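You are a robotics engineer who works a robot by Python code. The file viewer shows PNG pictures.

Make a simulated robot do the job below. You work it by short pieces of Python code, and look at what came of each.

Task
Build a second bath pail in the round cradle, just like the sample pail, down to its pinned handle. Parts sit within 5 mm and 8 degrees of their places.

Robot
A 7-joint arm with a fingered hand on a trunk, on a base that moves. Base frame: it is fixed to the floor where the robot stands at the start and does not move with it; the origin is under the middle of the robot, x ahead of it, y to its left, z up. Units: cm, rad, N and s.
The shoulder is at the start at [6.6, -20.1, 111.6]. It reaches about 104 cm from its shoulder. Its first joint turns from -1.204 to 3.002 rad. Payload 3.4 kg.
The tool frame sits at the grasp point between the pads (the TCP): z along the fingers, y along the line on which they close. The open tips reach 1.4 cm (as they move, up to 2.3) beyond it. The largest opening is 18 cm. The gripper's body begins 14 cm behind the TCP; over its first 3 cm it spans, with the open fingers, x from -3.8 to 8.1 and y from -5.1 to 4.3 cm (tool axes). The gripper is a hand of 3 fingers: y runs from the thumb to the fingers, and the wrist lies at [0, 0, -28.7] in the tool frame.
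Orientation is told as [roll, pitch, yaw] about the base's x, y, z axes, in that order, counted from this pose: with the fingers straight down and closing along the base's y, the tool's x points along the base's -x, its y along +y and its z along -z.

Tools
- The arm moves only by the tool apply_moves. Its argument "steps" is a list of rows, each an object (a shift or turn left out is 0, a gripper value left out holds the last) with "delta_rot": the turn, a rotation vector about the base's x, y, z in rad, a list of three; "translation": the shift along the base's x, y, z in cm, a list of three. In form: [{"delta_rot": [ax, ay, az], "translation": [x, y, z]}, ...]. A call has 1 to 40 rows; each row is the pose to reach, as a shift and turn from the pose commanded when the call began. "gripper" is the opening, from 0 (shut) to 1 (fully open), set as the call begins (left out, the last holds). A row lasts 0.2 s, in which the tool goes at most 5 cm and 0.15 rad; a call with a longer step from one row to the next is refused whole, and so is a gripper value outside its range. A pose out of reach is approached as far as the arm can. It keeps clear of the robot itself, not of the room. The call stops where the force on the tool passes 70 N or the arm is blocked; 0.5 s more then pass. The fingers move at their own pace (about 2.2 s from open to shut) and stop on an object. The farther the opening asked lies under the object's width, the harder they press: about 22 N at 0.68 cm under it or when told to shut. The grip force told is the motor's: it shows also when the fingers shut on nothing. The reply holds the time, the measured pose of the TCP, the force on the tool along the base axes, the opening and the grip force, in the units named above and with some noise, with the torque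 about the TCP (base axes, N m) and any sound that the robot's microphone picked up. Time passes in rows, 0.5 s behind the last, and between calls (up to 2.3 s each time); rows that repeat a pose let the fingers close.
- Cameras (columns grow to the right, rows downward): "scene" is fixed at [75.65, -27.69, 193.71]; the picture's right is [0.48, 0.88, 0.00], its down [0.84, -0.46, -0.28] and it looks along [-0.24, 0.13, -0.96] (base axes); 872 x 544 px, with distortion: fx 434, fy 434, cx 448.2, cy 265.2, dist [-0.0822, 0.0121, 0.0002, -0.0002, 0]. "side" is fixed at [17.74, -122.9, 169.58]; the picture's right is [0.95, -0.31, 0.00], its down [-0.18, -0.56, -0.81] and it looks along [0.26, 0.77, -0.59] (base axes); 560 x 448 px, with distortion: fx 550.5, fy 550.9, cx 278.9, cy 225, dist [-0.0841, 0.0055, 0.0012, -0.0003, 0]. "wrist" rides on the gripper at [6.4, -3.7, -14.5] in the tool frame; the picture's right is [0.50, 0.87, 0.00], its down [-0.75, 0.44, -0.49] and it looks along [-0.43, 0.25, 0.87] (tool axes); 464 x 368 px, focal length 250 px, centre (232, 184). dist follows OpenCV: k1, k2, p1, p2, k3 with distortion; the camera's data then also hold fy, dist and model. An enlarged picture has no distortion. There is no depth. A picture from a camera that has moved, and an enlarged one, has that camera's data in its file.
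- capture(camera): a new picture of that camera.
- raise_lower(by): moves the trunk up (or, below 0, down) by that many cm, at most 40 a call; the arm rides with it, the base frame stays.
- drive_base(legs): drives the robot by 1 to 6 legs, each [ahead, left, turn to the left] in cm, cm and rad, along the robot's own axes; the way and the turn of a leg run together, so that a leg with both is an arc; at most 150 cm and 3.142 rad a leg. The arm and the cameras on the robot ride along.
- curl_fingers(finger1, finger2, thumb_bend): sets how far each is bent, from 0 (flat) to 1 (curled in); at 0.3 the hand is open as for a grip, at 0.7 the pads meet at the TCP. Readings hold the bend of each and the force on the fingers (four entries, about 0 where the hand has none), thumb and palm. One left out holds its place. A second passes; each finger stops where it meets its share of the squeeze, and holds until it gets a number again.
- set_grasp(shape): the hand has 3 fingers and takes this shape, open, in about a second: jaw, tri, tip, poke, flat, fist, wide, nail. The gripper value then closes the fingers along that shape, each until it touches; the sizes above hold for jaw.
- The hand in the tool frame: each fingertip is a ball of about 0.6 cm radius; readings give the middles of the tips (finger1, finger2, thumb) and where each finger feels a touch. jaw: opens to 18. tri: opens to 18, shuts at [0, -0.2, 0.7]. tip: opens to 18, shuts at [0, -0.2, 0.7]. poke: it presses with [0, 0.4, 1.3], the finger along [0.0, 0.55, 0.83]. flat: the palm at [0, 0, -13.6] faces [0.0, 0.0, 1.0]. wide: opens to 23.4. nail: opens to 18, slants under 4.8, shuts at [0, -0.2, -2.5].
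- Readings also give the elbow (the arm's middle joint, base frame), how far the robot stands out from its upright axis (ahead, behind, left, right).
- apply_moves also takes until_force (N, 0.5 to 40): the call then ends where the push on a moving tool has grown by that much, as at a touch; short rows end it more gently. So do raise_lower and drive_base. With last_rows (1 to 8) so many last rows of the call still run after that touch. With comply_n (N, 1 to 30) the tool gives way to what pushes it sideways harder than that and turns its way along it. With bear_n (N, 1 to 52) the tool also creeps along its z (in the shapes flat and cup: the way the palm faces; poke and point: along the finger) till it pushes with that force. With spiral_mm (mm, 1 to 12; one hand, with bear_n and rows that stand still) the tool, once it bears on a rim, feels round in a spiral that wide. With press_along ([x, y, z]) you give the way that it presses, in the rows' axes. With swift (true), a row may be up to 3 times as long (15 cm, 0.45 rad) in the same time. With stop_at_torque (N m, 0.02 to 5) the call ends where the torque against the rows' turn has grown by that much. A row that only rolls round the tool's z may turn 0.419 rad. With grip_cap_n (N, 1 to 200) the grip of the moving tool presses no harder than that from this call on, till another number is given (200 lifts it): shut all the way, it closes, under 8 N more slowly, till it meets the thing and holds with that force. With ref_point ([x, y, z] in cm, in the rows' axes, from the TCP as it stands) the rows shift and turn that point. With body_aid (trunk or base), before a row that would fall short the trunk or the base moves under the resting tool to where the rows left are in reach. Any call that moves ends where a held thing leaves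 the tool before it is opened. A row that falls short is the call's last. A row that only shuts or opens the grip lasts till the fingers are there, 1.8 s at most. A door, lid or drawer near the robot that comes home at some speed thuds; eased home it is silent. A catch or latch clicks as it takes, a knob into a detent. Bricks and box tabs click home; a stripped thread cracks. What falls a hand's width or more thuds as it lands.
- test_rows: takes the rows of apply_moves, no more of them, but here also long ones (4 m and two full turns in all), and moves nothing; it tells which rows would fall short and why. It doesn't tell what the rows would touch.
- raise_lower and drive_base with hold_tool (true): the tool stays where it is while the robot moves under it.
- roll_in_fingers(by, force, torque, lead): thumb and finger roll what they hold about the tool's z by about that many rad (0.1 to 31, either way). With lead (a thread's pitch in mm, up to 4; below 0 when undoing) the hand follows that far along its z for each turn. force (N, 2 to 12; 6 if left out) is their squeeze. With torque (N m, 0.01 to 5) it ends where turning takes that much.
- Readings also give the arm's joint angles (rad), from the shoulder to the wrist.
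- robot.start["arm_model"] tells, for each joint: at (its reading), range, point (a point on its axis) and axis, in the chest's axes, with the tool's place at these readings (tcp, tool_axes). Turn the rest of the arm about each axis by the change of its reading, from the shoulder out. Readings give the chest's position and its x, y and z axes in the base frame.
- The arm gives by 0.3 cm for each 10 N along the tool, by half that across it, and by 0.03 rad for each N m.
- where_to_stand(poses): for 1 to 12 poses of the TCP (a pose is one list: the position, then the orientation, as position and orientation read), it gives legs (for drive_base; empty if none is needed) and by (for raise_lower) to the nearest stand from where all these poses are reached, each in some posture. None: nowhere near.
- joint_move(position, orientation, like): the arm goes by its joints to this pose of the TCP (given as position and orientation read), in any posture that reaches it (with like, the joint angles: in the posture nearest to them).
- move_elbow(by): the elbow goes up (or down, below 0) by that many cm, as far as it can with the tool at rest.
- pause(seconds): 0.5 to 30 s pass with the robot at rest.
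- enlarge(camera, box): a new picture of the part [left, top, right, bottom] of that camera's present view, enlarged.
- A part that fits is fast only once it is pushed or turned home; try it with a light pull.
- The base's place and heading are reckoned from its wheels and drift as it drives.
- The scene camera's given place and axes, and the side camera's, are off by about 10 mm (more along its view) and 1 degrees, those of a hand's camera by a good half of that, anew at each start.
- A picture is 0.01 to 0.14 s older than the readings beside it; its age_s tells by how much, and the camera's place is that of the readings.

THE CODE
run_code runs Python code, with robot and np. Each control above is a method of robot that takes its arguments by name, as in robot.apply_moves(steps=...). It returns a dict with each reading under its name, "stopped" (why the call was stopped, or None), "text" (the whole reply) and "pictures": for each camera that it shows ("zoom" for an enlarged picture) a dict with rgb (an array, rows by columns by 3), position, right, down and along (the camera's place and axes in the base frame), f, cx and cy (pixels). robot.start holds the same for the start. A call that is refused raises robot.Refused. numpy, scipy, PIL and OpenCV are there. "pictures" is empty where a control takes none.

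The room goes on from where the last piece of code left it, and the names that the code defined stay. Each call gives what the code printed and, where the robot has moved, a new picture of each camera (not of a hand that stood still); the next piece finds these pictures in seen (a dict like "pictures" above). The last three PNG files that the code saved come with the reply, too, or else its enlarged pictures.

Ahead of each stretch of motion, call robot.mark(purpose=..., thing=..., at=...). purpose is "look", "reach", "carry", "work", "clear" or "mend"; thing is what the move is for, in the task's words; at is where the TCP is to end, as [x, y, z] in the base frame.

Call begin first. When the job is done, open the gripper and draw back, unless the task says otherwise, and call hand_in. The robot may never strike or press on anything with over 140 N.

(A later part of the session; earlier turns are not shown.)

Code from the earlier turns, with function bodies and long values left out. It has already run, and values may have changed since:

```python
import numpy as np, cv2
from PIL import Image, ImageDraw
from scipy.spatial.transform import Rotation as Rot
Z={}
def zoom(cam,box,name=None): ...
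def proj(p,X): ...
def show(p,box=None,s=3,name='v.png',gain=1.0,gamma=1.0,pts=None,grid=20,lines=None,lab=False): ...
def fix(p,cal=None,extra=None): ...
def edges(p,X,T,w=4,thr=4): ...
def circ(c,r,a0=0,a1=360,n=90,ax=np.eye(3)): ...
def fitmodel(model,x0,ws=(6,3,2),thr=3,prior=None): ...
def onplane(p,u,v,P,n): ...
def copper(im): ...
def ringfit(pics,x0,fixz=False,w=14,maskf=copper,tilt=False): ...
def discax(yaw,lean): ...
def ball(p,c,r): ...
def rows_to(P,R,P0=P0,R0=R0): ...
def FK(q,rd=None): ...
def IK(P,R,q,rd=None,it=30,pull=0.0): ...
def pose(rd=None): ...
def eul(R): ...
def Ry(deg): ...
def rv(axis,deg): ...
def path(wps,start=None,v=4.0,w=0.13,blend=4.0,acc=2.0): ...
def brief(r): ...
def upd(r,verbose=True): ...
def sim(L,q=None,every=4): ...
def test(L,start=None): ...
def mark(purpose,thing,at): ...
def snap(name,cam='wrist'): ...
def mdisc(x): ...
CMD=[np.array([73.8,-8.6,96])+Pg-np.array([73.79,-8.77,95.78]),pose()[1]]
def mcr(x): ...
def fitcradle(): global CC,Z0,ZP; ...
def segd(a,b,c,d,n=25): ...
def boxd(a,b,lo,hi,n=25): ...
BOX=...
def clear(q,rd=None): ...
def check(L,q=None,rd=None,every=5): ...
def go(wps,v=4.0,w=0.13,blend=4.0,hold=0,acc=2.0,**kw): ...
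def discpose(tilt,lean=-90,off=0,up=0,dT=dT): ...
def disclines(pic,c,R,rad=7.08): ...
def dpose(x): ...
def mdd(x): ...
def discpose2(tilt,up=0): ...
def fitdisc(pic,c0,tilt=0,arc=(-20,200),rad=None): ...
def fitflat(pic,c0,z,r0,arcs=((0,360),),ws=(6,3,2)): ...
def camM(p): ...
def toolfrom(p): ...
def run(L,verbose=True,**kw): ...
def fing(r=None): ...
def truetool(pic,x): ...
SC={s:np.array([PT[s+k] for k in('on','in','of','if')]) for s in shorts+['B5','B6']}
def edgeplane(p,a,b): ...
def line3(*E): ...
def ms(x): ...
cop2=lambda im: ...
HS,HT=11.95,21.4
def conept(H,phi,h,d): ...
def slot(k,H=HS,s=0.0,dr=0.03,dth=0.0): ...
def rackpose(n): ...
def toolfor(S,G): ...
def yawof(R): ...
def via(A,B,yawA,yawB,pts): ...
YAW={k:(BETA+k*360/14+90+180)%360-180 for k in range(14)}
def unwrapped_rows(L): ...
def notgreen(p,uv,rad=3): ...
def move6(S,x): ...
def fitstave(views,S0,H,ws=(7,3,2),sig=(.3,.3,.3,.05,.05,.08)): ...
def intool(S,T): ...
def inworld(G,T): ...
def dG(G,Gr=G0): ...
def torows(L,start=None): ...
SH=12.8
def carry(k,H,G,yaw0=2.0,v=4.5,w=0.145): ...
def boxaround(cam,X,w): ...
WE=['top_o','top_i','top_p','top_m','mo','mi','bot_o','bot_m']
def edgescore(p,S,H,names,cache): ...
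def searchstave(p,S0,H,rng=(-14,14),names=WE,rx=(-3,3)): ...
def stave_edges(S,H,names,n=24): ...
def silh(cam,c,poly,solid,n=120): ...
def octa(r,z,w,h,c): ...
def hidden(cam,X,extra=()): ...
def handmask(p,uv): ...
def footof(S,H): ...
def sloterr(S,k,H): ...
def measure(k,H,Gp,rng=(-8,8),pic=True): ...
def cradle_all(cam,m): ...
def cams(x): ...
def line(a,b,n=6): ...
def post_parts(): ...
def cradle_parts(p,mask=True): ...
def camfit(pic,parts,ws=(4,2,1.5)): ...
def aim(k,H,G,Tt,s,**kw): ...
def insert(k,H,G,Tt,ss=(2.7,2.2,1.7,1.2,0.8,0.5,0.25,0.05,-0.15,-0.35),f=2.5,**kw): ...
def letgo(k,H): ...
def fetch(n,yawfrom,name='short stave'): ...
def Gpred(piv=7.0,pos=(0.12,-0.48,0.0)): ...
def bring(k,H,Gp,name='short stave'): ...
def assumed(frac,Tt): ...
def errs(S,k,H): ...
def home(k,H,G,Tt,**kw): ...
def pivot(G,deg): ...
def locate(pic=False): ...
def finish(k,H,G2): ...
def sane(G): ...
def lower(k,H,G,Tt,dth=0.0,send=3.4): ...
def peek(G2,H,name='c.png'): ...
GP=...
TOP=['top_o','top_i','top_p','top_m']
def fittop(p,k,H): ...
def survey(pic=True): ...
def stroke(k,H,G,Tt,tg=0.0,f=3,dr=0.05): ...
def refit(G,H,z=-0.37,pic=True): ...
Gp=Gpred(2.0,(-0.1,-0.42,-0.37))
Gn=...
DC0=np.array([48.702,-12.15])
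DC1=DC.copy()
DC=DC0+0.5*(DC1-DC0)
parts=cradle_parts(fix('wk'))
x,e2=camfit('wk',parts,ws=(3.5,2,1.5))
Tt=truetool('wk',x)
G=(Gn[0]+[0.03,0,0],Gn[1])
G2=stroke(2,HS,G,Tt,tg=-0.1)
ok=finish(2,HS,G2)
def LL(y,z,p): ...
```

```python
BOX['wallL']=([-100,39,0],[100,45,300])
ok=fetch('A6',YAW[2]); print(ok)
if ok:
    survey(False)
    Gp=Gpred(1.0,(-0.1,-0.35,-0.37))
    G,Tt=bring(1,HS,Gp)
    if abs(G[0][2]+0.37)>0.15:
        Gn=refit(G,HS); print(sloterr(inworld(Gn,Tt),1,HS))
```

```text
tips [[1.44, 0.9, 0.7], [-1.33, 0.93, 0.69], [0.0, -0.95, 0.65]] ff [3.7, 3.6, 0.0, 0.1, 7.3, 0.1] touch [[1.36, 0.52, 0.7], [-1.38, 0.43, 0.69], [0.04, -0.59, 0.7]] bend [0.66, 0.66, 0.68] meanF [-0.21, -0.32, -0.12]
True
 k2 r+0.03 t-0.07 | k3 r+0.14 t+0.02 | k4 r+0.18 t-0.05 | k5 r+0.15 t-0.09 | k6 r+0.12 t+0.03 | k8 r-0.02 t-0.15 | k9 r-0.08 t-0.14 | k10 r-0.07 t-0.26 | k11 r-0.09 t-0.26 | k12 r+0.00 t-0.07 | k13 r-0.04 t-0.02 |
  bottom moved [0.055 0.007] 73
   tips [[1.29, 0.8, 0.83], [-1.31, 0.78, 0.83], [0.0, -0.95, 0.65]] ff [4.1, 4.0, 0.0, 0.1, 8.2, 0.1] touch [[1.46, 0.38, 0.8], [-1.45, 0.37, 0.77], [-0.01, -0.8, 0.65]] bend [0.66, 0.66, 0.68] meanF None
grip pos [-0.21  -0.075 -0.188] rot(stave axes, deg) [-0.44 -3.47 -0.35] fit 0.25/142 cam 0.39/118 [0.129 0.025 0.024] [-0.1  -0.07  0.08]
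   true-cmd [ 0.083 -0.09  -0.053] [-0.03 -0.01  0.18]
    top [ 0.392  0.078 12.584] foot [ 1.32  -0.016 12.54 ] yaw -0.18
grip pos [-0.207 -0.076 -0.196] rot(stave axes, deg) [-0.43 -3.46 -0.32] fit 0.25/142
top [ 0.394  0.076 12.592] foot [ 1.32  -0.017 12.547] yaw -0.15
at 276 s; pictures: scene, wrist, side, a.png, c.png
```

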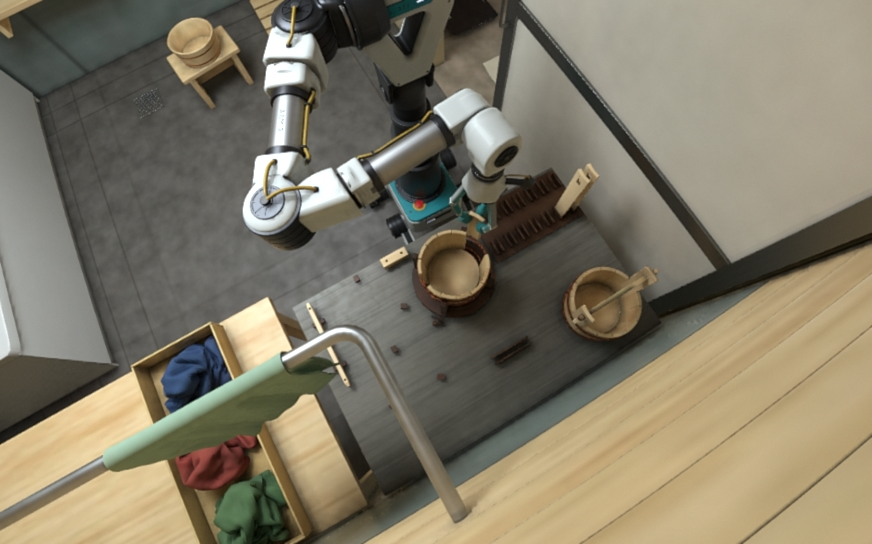

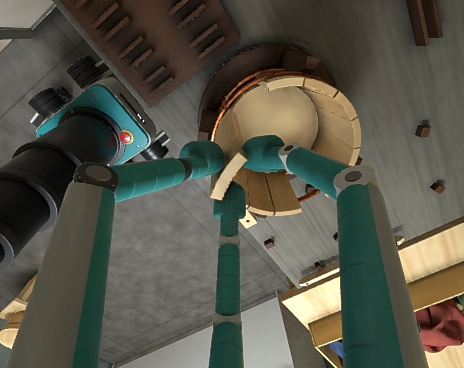

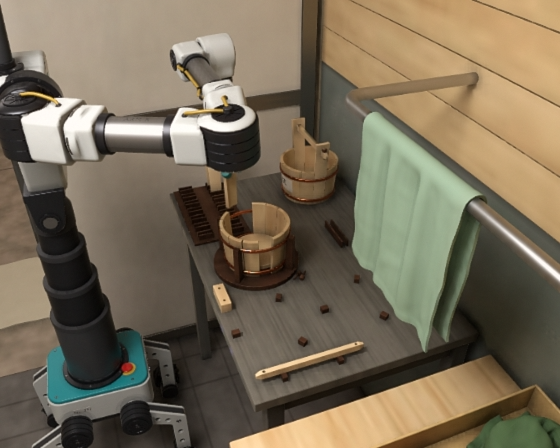

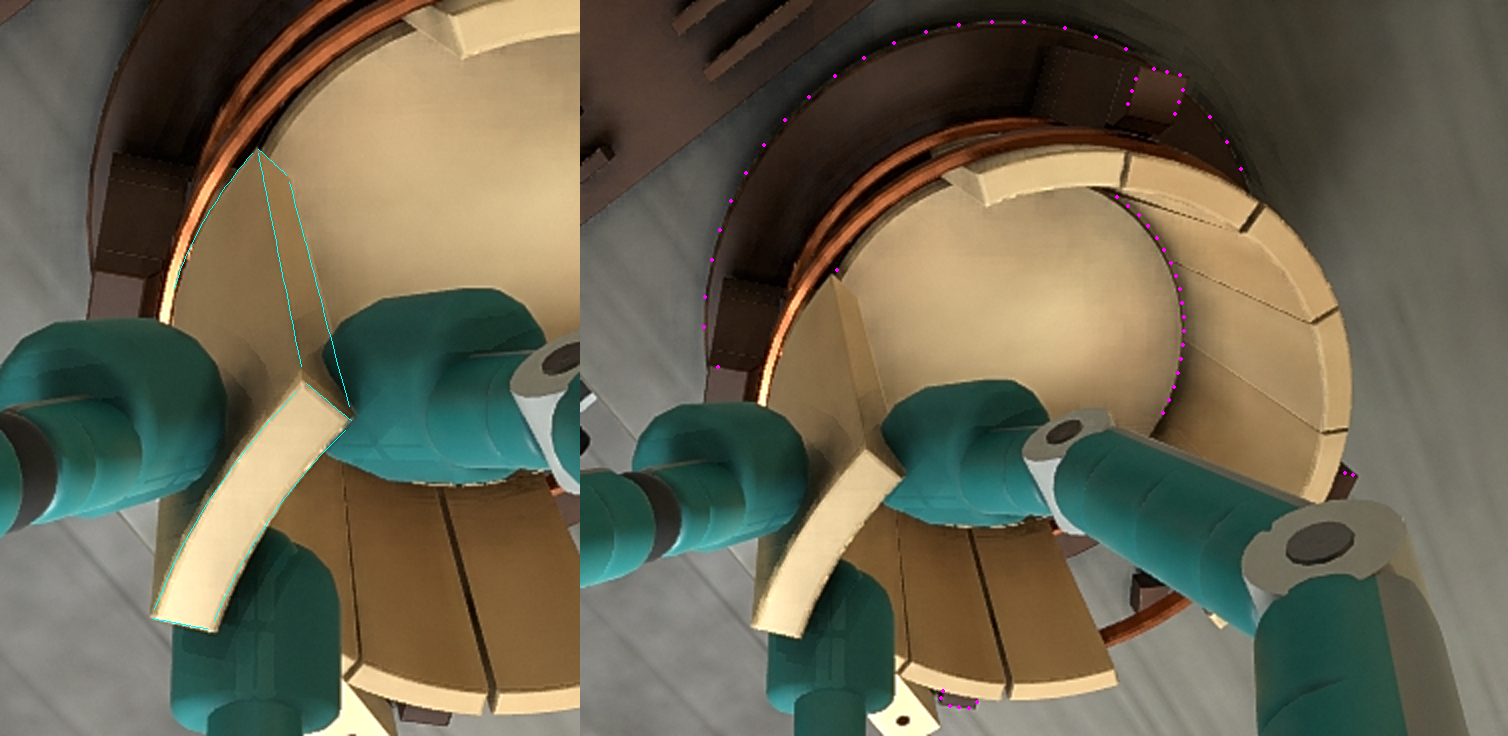

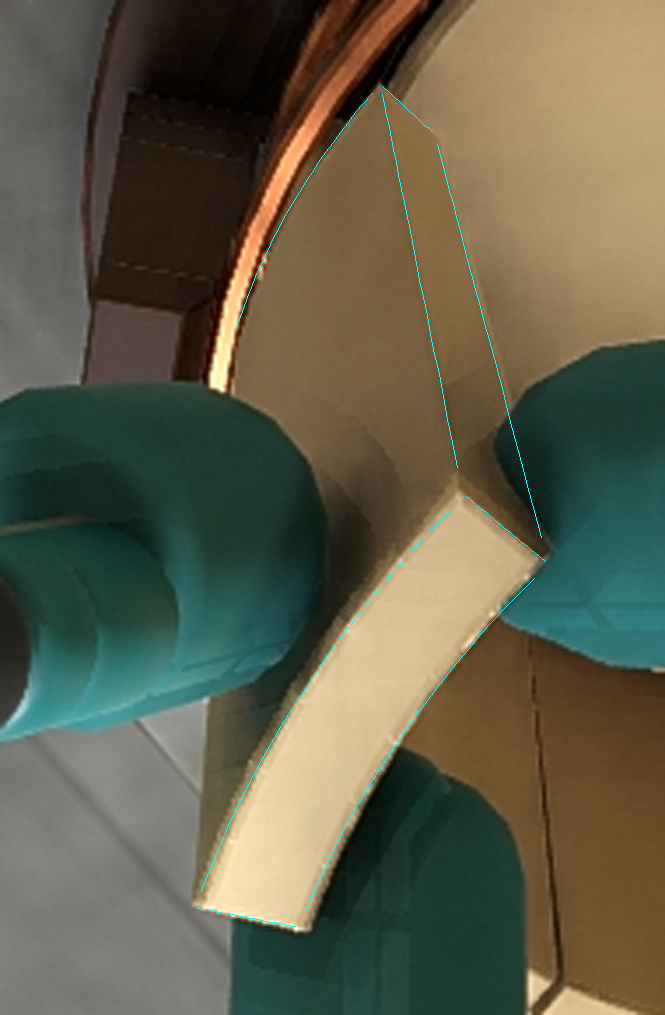

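```python
G=(G[0]+[0.05,-0.03,-0.1],G[1])
G2=stroke(1,HS,G,Tt,tg=-0.05)
ok=finish(1,HS,G2); print(ok)
if ok:
    letgo(1,HS); print(rackpose('B5')[0],SC['B5'])
    print(fetch('B5',YAW[1],'tall stave')); survey()
```

```text
stroke: s=-0.25 F [1.3, -0.3, 0.7] stop False None
   tips [[1.29, 0.8, 0.83], [-1.31, 0.78, 0.83], [0.0, -0.95, 0.65]] ff [4.4, 4.0, 0.0, 0.1, 8.2, 0.1] touch [[1.43, 0.37, 0.79], [-1.39, 0.4, 0.8], [0.0, -0.73, 0.66]] bend [0.66, 0.66, 0.68] meanF None
   true-cmd [ 0.065 -0.051  0.102] [0.21 0.08 0.02] cam 0.23/137
   home: top [-0.094 -0.057 -0.218] foot [-0.07 -0.08 -0.22] yaw -0.38
True
[46.268 23.605 98.242] [[44.143 23.349 98.222]
 [44.3   24.187 98.252]
 [48.406 23.483 98.238]
 [48.193 24.307 98.256]]
!! clock: 289.7
position: [46.08, 24.53, 99.4]
orientation: [0.021, -0.006, 0.041]
wrist_force: [-1.3, 2.0, 30.1]
moment: [0.38, 0.26, 0.02]
grip_width: 3.84
finger_force: 0.1
shape: wide
bend: [0.63, 0.62, 0.62]
finger forces: [20.9, 9.7, 0.0, 0.1, 0.1, 0.0]
fingertips: [[2.02, 1.31, 0.5], [-2.26, 1.16, 0.65], [0.07, -2.48, 0.75]]
touch: [[2.0, 1.51, 1.26], [-2.15, 1.25, 1.2], -]
joint angles: [1.6, -0.12, -1.525, 1.578, 1.567, -1.6, 0.089]
elbow: [40.74, -12.02, 126.34]
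joints allow a turn about the tool's z of: [2.967, -2.967]
trunk travel left (down, up): [-37.1, 17.2]
robot x, y, heading: [-0.07, -0.17, 0.006]
stands out: [52.7, 25.6, 28.9, 26.9]
chest position: [0.88, -0.23, 126.17]
chest axes: [[0.9996, 0.0002, -0.0274], [-0.0001, 1.0, 0.002], [0.0274, -0.002, 0.9996]]
None
 k1 r+0.02 t-0.11 | k2 r+0.09 t+0.05 | k3 r+0.14 t-0.07 | k4 r+0.16 t-0.04 | k5 r+0.14 t-0.10 | k6 r+0.09 t+0.03 | k8 r-0.04 t-0.16 | k9 r-0.10 t-0.13 | k10 r-0.08 t-0.24 | k11 r-0.08 t-0.25 | k12 r+0.01 t-0.06 | k13 r-0.01 t-0.02 |
  bottom moved [ 0.06  -0.022] 69
at 290 s; pictures: scene, wrist, side, b.png
```

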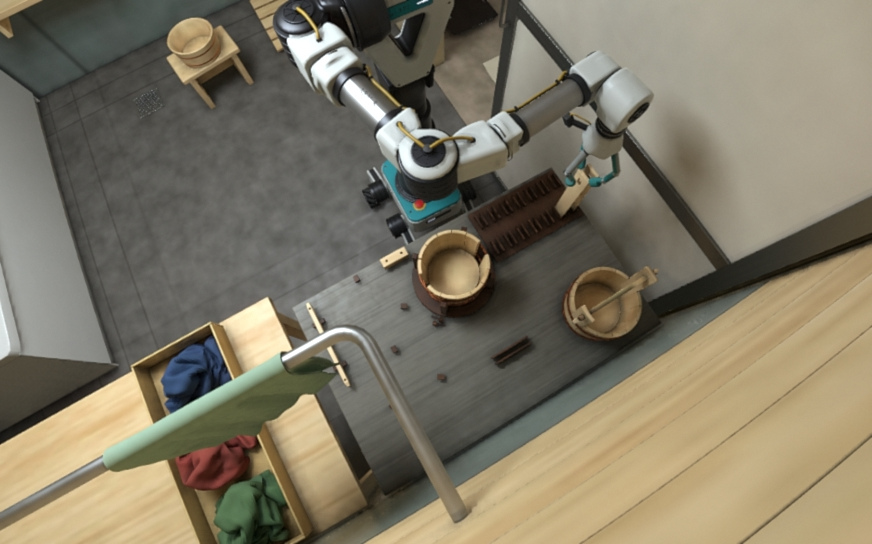

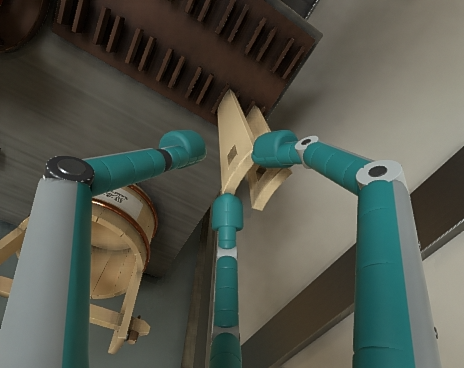

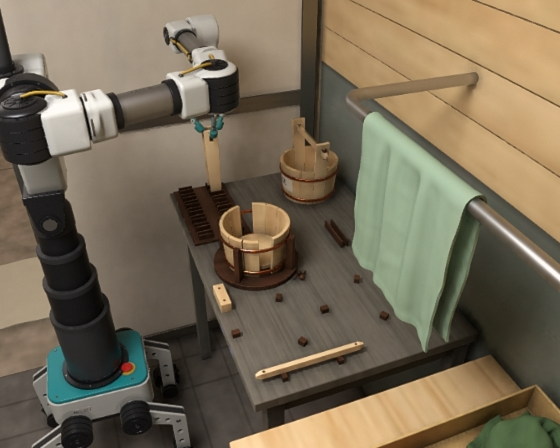

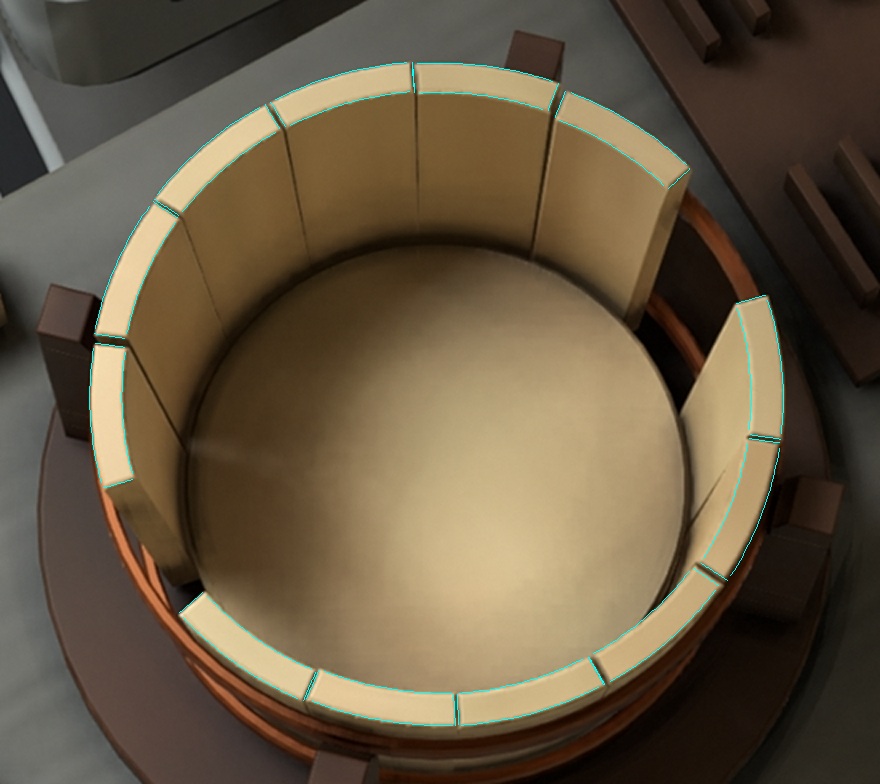

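```python
zoom('scene',[545,150,625,225],'t0'); zoom('wrist',[175,70,315,220],'t0w')
print(CMD[0])
P=np.array([CMD[0][0],CMD[0][1]+0.3,100.4]); mark('mend','tall stave',P)
r=go([(CMD[0]+[0,0.1,1.5],CMD[1]),(P,CMD[1])],v=1.0,blend=0.5,hold=1)
zoom('scene',[545,150,625,225],'t1'); zoom('wrist',[175,70,315,220],'t1w'); zoom('side',[180,100,250,200],'t1s')
def ov(n,names): 
    p=fix(n); return [proj(p,X) for nm in ('B5','B6') for X,_ in stave_edges(rackpose(nm),HT,names)]
I=[show(fix(n),s=1,name=None,grid=0,gain=1.2,lines=ov(n,TOP)) for n in ('t0','t1')]
Image.fromarray(np.hstack([np.array(i) for i in I])).save('a.png')
I=[show(fix(n),s=2,name=None,grid=0,gain=1.2,lines=ov(n,WE)) for n in ('t0w','t1w')]
Image.fromarray(np.hstack([np.array(i) for i in I])).save('b.png')
show(fix('t1s'),s=2,name='c.png',grid=0,lines=ov('t1s',WE))
```

```text
[46.256 23.965 97.892]
t 291.0 P [ 46.1   24.59 100.43] O [ 0.06 -0.06  2.06] F [0.1, 0.1, -1.7] M [0.02, 0.02, 0.0] w 3.44 ff 0.0 stop None
   err [-0.006  0.145  0.03 ] [ 0.06 -0.06  0.06]
at 291 s; pictures: scene, wrist, side, a.png, b.png, c.png
```

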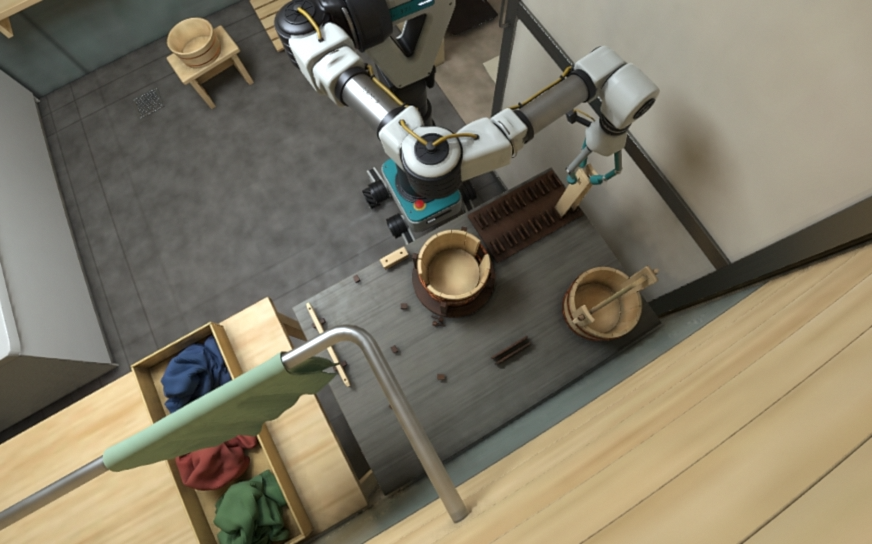

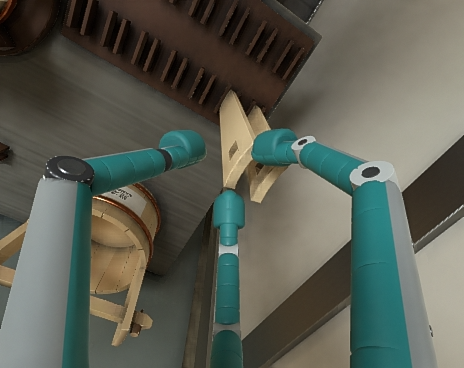

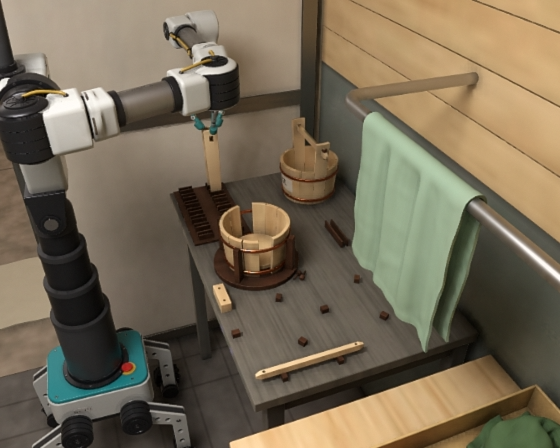

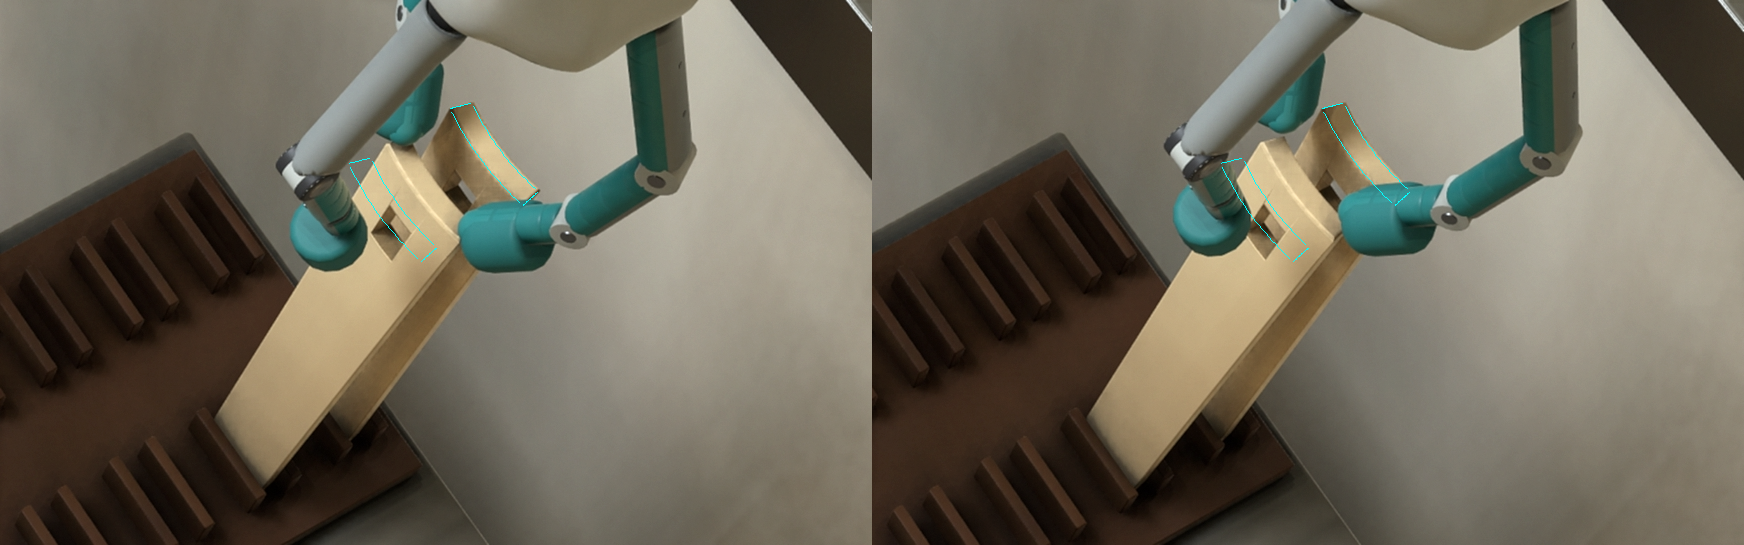

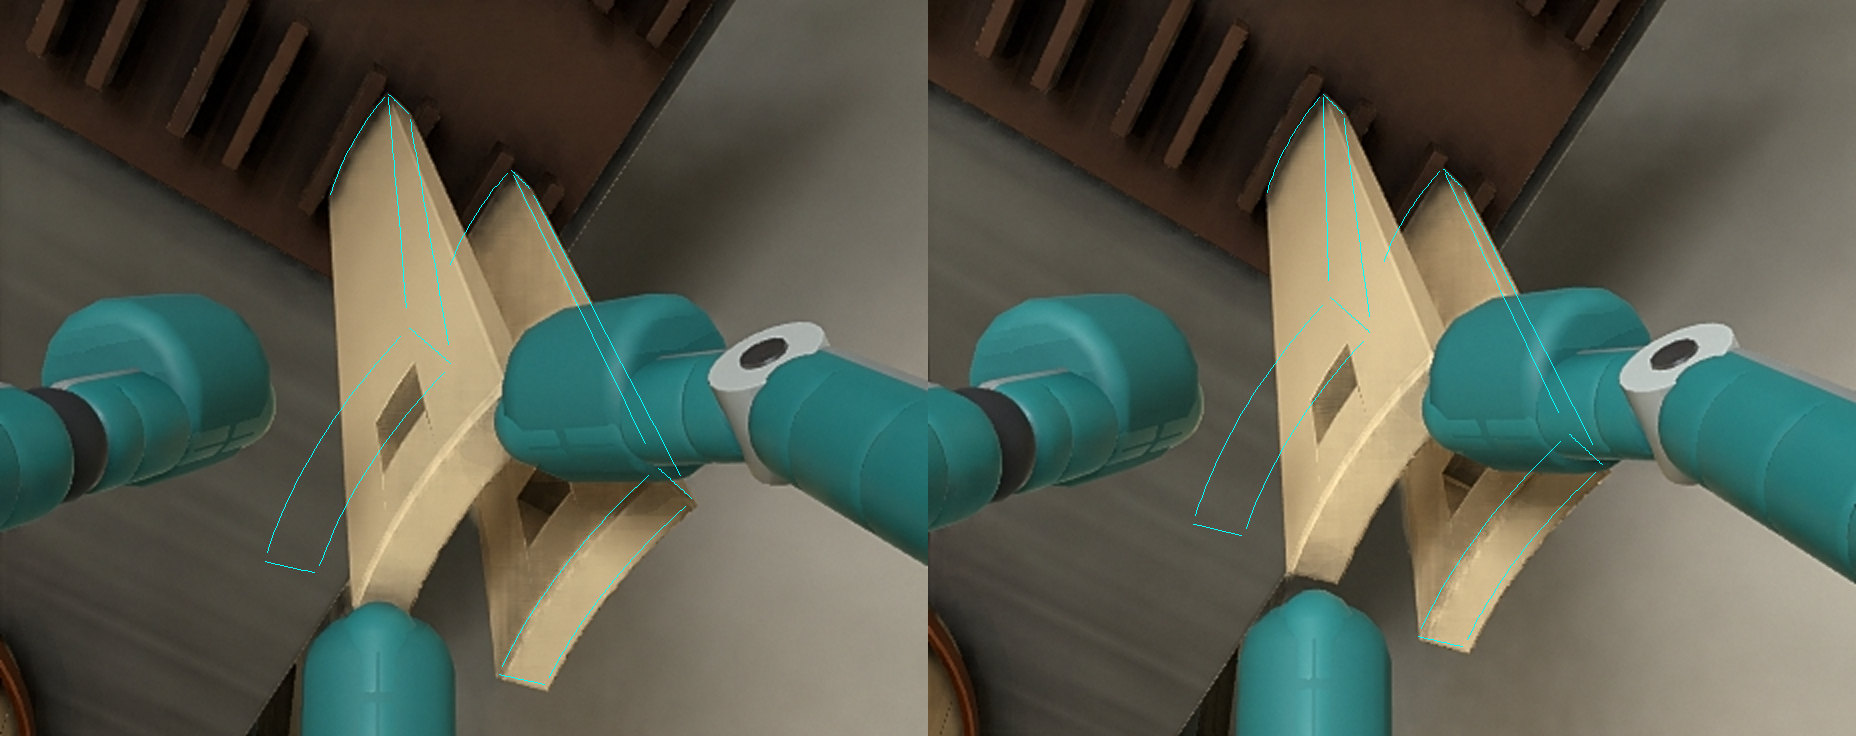

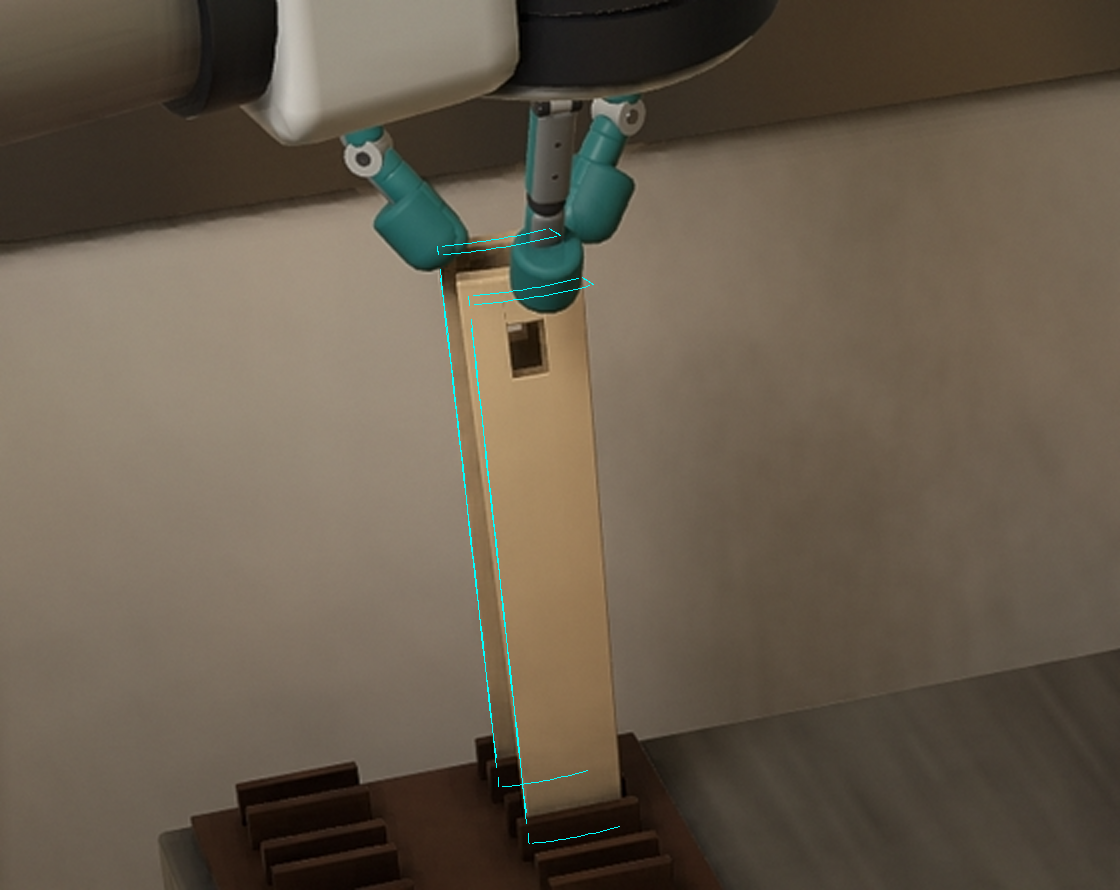

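```python
S0=rackpose('B5'); foot=S0[0]-[0,0,HT]
def lean(S0,deg):
    R=rv(S0[1][:,1],deg); foot=S0[0]-S0[1][:,2]*HT; return foot+R@(S0[0]-foot),R@S0[1]
pw,ps,pd=fix('t1w'),fix('t1'),fix('t1s')
for dg in (-4,-4.5,-5):
    S=lean(S0,dg)
    S,e,n=fitstave([(pw,['top_o','top_i','top_p','mo','mi','po'],1),(ps,['top_o','top_i','top_p','top_m','po','mo'],1),(pd,['mo','po','top_o'],1)],S,HT,ws=(8,4,2))
    print(dg,S[0],np.degrees(Rot.from_matrix(S[1]@S0[1].T).as_rotvec()),e,n)
SB5=S
S6,e,n=fitstave([(pw,['top_o','top_i','top_p','top_m','mi','po'],1),(ps,['top_o','top_i','top_p','top_m'],1)],rackpose('B6'),HT,ws=(5,3,2)); print(S6[0],np.degrees(Rot.from_matrix(S6[1]@S0[1].T).as_rotvec()),e,n,rackpose('B6')[0])
I=[show(p,s=s,name=None,grid=0,gain=1.2,lines=[proj(p,X) for S in (SB5,S6) for X,_ in stave_edges(S,HT,WE+['po'])]) for p,s in ((pw,2),(ps,1.35))]
h=min(i.height for i in I); Image.fromarray(np.hstack([np.array(i)[:h] for i in I])).save('a.png')
```

```text
-4 [46.203 25.36  98.234] [-4.782  0.    -0.582] 0.418746558798811 280
-4.5 [46.208 25.373 98.22 ] [-4.838  0.017 -0.569] 0.4871352805336094 290
-5 [46.21  25.379 98.217] [-4.865  0.017 -0.623] 0.4761443853406866 292
[46.125 27.859 98.23 ] [ 1.622 -0.61  -0.86 ] 0.2298900854531695 125 [46.121 27.836 98.173]
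at 291 s; pictures: none, as the robot has not moved
```

```python
GPt=(np.array([0,-0.15,-0.37]),GP[1]); Pg,Rg=toolfor(SB5,GPt); print(Pg,eul(Rg))
mark('reach','tall stave',Pg); up=-Rg[:,2]
L=path([(Pg+up*2.45,Rg),(Pg+up*2.0,Rg),(Pg,Rg,0.5)],start=tuple(CMD),v=0.6,w=0.04,blend=0.4)
r=run(L,gripper=5.25/23.4,until_force=3,grip_cap_n=10); fing()
if not r['stopped']:
    r=upd(robot.curl_fingers(finger1=0.665,finger2=0.665,thumb_bend=0.72),False); fing()
zoom('wrist',[165,50,305,220],'ws'); p=fix('ws'); T=toolfrom(Z['ws']); Gp=Gpred(0,(0,-0.3,-0.37))
show(p,s=2,name='a.png',grid=0,lines=[proj(p,X) for X,_ in stave_edges(inworld(Gp,T),HT,WE)])
```

```text
[46.206 25.497 97.836] [-0.085  0.003  0.024]
t 293.6 P [46.11 25.83 97.87] O [-4.76  0.34  1.66] F [0.3, -0.6, 0.3] M [0.02, -0.02, -0.01] w 4.99 ff 0.0 stop None
   err [0.054 0.153 0.034] [0.1  0.19 0.29]
   tips [[2.77, 1.56, 0.73], [-2.86, 1.58, 0.84], [0.0, -3.24, 0.85]] ff [0.0, 0.0, 0.0, 0.0, 0.0, 0.1] touch None bend [0.58, 0.58, 0.59] meanF None
   tips [[1.44, 0.94, 0.78], [-1.41, 1.01, 0.82], [0.01, -1.0, 0.72]] ff [1.5, 1.7, 0.1, 0.1, 3.2, 0.0] touch [[1.4, 0.51, 0.82], [-1.43, 0.53, 0.82], [0.02, -0.61, 0.74]] bend [0.65, 0.65, 0.69] meanF [0.06, 0.11, -0.07]
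at 295 s; pictures: scene, wrist, side, a.png
```

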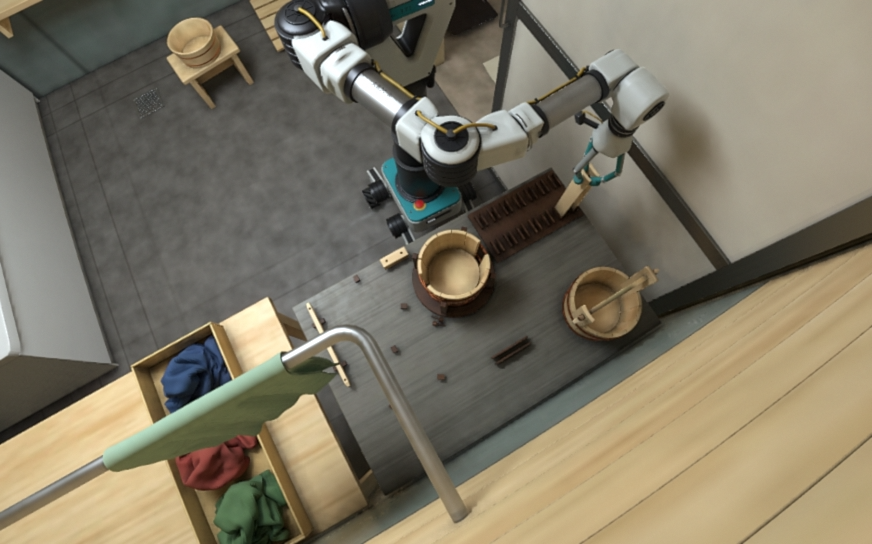

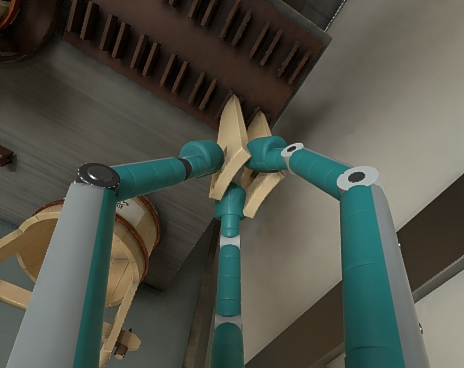

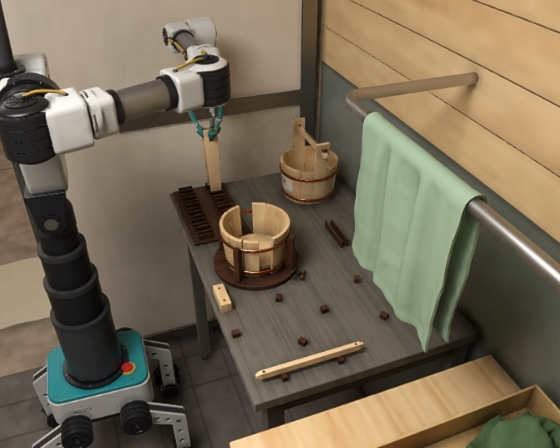

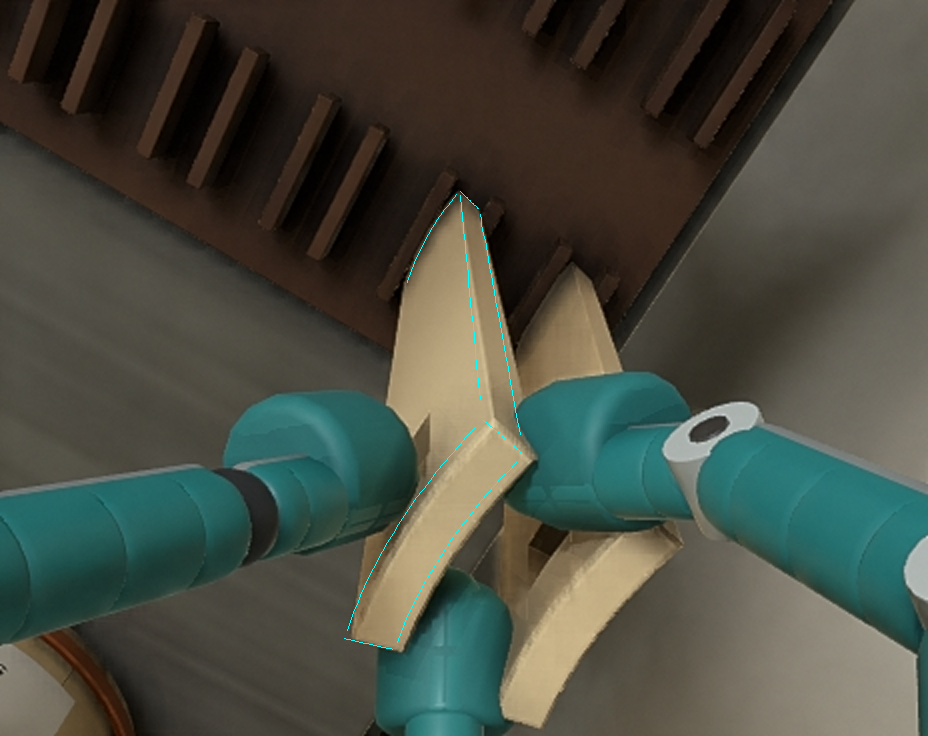

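```python
def carryT(k,Gp,yaw0=2.0,v=4.0,w=0.14):
    b=toolfor(slot(k,HT,SH),Gp); A=CMD[0]-CMD[1][:,2]*2.6; ztop=b[0][2]+0.6
    up=np.r_[A[:2],ztop]; end=np.r_[b[0][:2],ztop]
    wp=[(A,CMD[1],2.0),(np.r_[A[:2],ztop-2.5],CMD[1])]+via(CMD[1],b[1],yaw0,YAW[k],[(up+(end-up)*f,f) for f in (.12,.35,.6,.85)])+[b]
    return path(wp,start=tuple(CMD),v=v,w=w,blend=2.5)
Gp=Gpred(0.0,(0,-0.3,-0.37)); L=carryT(7,Gp); print(len(L))
q=check(L+[toolfor(slot(7,HT,s),Gp) for s in (9,6,3,0)],every=6); print(test(L))
mark('carry','tall stave',toolfor(slot(7,HT),Gp)[0])
r=run(L,verbose=False); fing()
if r['stopped']: print(r['text'])
G,Tt=measure(7,HT,Gp)
```

```text
18
0 [46.2 25.6 99. ] [ 1.62 -0.23 -1.55  1.43  1.59 -1.68  0.07] elb [ 40.  -8. 127.] wr [ 46.  28. 128.] 0.000
6 [ 46.8  16.  111.8] [ 1.76  0.03 -1.36  1.67  1.77 -1.81  0.08] elb [ 41. -18. 133.] wr [ 47.  17. 141.] 0.000
12 [ 48.1  -6.8 111.8] [ 1.69  0.64 -1.26  2.07  1.82 -1.82 -0.12] elb [ 35. -41. 130.] wr [ 48.  -8. 141.] 0.000
18 [ 49.  -21.7 107.4] [ 1.55  1.01 -1.22  2.13  1.76 -1.77 -0.45] elb [ 26. -51. 126.] wr [ 49. -24. 136.] 0.000
21 [ 49.  -21.2  98.4] [ 1.39  1.03 -1.29  2.17  1.58 -1.64 -0.47] elb [ 25. -51. 122.] wr [ 49. -24. 127.] 0.000
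{'fore-wallL': 5.3, 'hand-wallL': 5.8}
every row is in reach
fingertips at the last pose, as now bent (base frame): [[47.4, -20.7, 110.5], [50.2, -20.6, 110.5], [48.9, -22.6, 110.3]]
   tips [[1.31, 0.59, 0.7], [-1.27, 0.51, 0.68], [0.02, -1.39, 0.86]] ff [2.7, 2.6, 0.0, 0.0, 5.5, 0.0] touch [[1.33, 0.07, 0.7], [-1.35, 0.2, 0.81], [-0.05, -0.89, 0.83]] bend [0.67, 0.66, 0.68] meanF None
grip pos [ 0.122 -0.614 -0.486] rot(stave axes, deg) [0.28 4.21 0.56] fit 0.21/142 cam 0.26/160 [-0.133 -0.057 -0.111] [-0.09  0.08  0.05]
   true-cmd [ 0.245 -0.236  0.068] [-0.22  0.22 -0.01]
    top [ 1.363  0.118 12.959] foot [-0.125  0.134 13.142] yaw 0.52
at 300 s; pictures: scene, wrist, side, a.png
```

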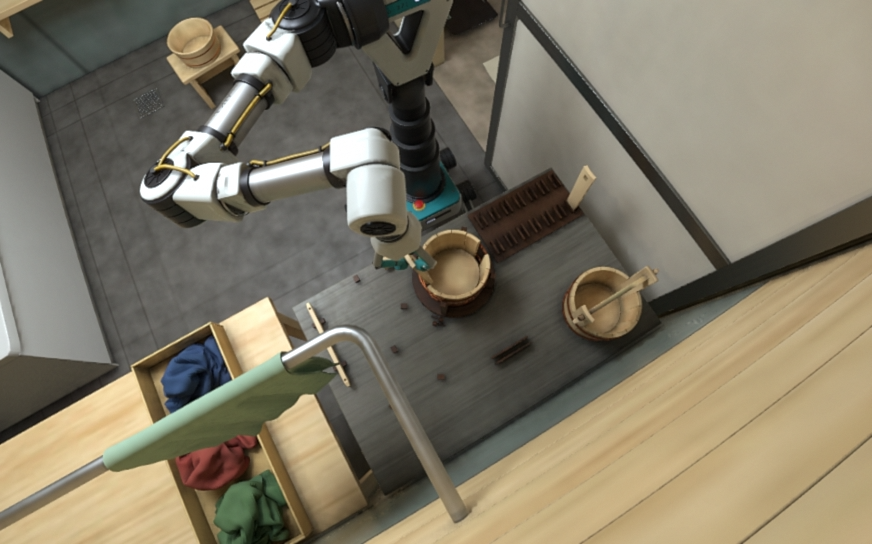

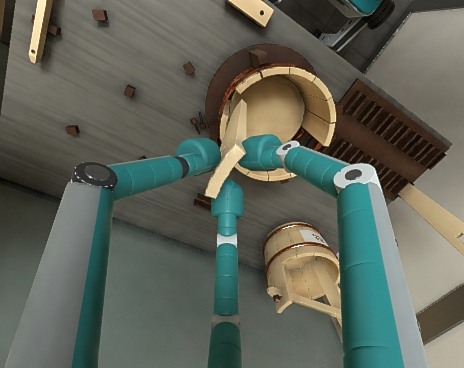

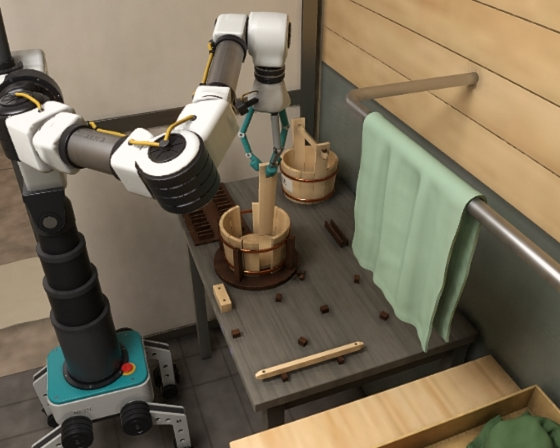

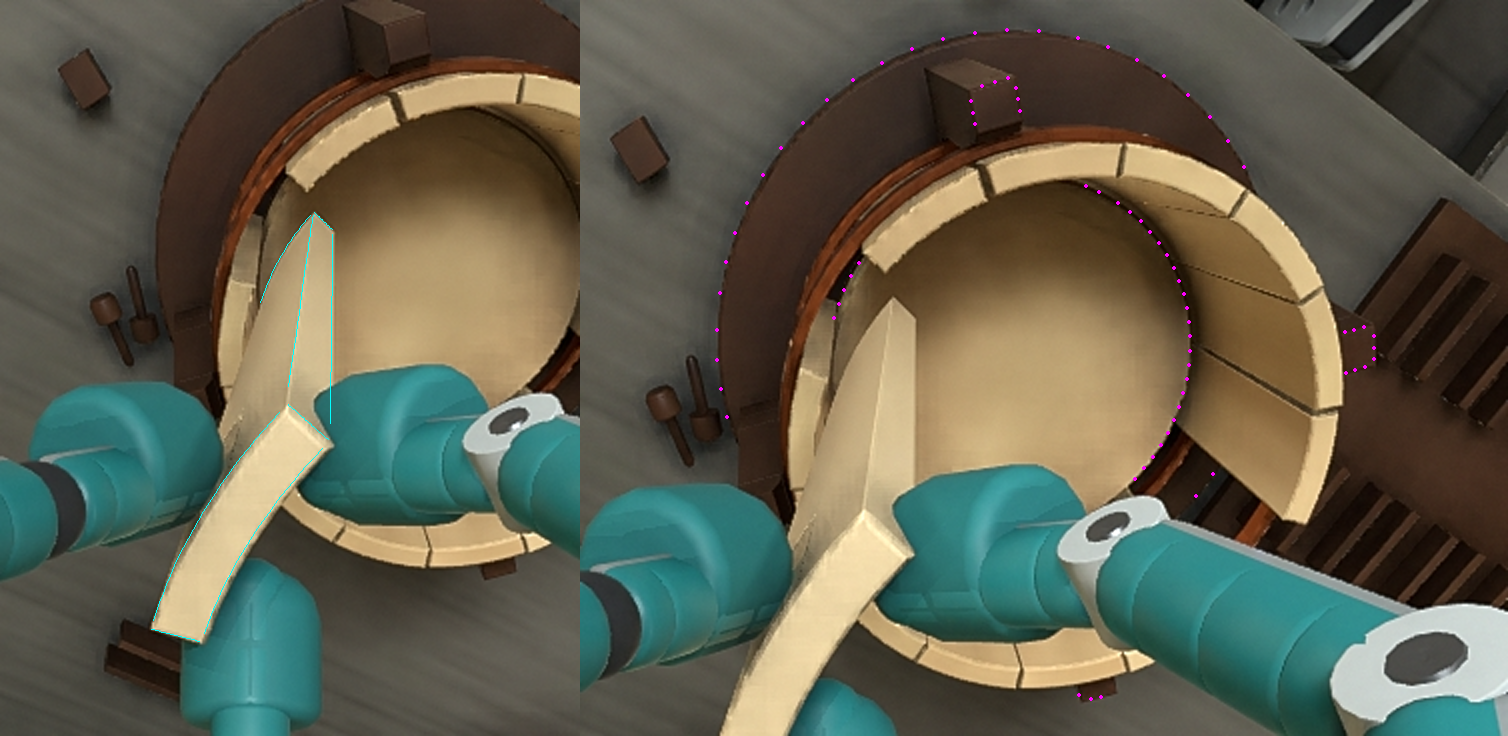

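```python
G2=stroke(7,HT,G,Tt,tg=-0.08)
ok=finish(7,HT,G2); print(ok)
zoom('side',[215,150,305,275],'t1s'); p=fix('t1s'); show(p,s=2,name='c.png',grid=0,lines=[proj(p,X) for X,_ in stave_edges(slot(7,HT),HT,['mo','po','top_o','bot_o'])])
zoom('scene',[545,150,625,225],'t1'); ps=fix('t1')
S6b,e,n=fitstave([(ps,['top_o','top_i','top_p','top_m','po','mo'],1)],S6,HT,ws=(8,4,2),sig=(.3,.3,.01,.05,.05,.05)); print(S6b[0],np.degrees(Rot.from_matrix(S6b[1]@S0[1].T).as_rotvec()),e,n)
show(ps,s=1,name='b.png',grid=0,lines=[proj(ps,X) for X,_ in stave_edges(S6b,HT,TOP+['po','mo','bot_o'])])
```

```text
stroke: s=0.16 F [0.3, 0.1, -0.5] stop True None
   tips [[1.24, 0.52, 0.57], [-1.2, 0.61, 0.68], [0.02, -1.39, 0.86]] ff [2.8, 2.6, 0.0, 0.1, 5.5, 0.1] touch [[1.21, 0.1, 0.71], [-1.37, 0.08, 0.67], [0.02, -0.91, 0.8]] bend [0.67, 0.67, 0.68] meanF None
   true-cmd [ 0.114 -0.044  0.057] [0.08 0.01 0.12] cam 0.41/146
   home: top [0.167 0.02  0.146] foot [0.157 0.09  0.146] yaw -0.46
True
[46.004 27.673 98.223] [-0.834 -1.545 -1.705] 0.16496387012404445 45
at 306 s; pictures: scene, wrist, side, c.png, b.png
```

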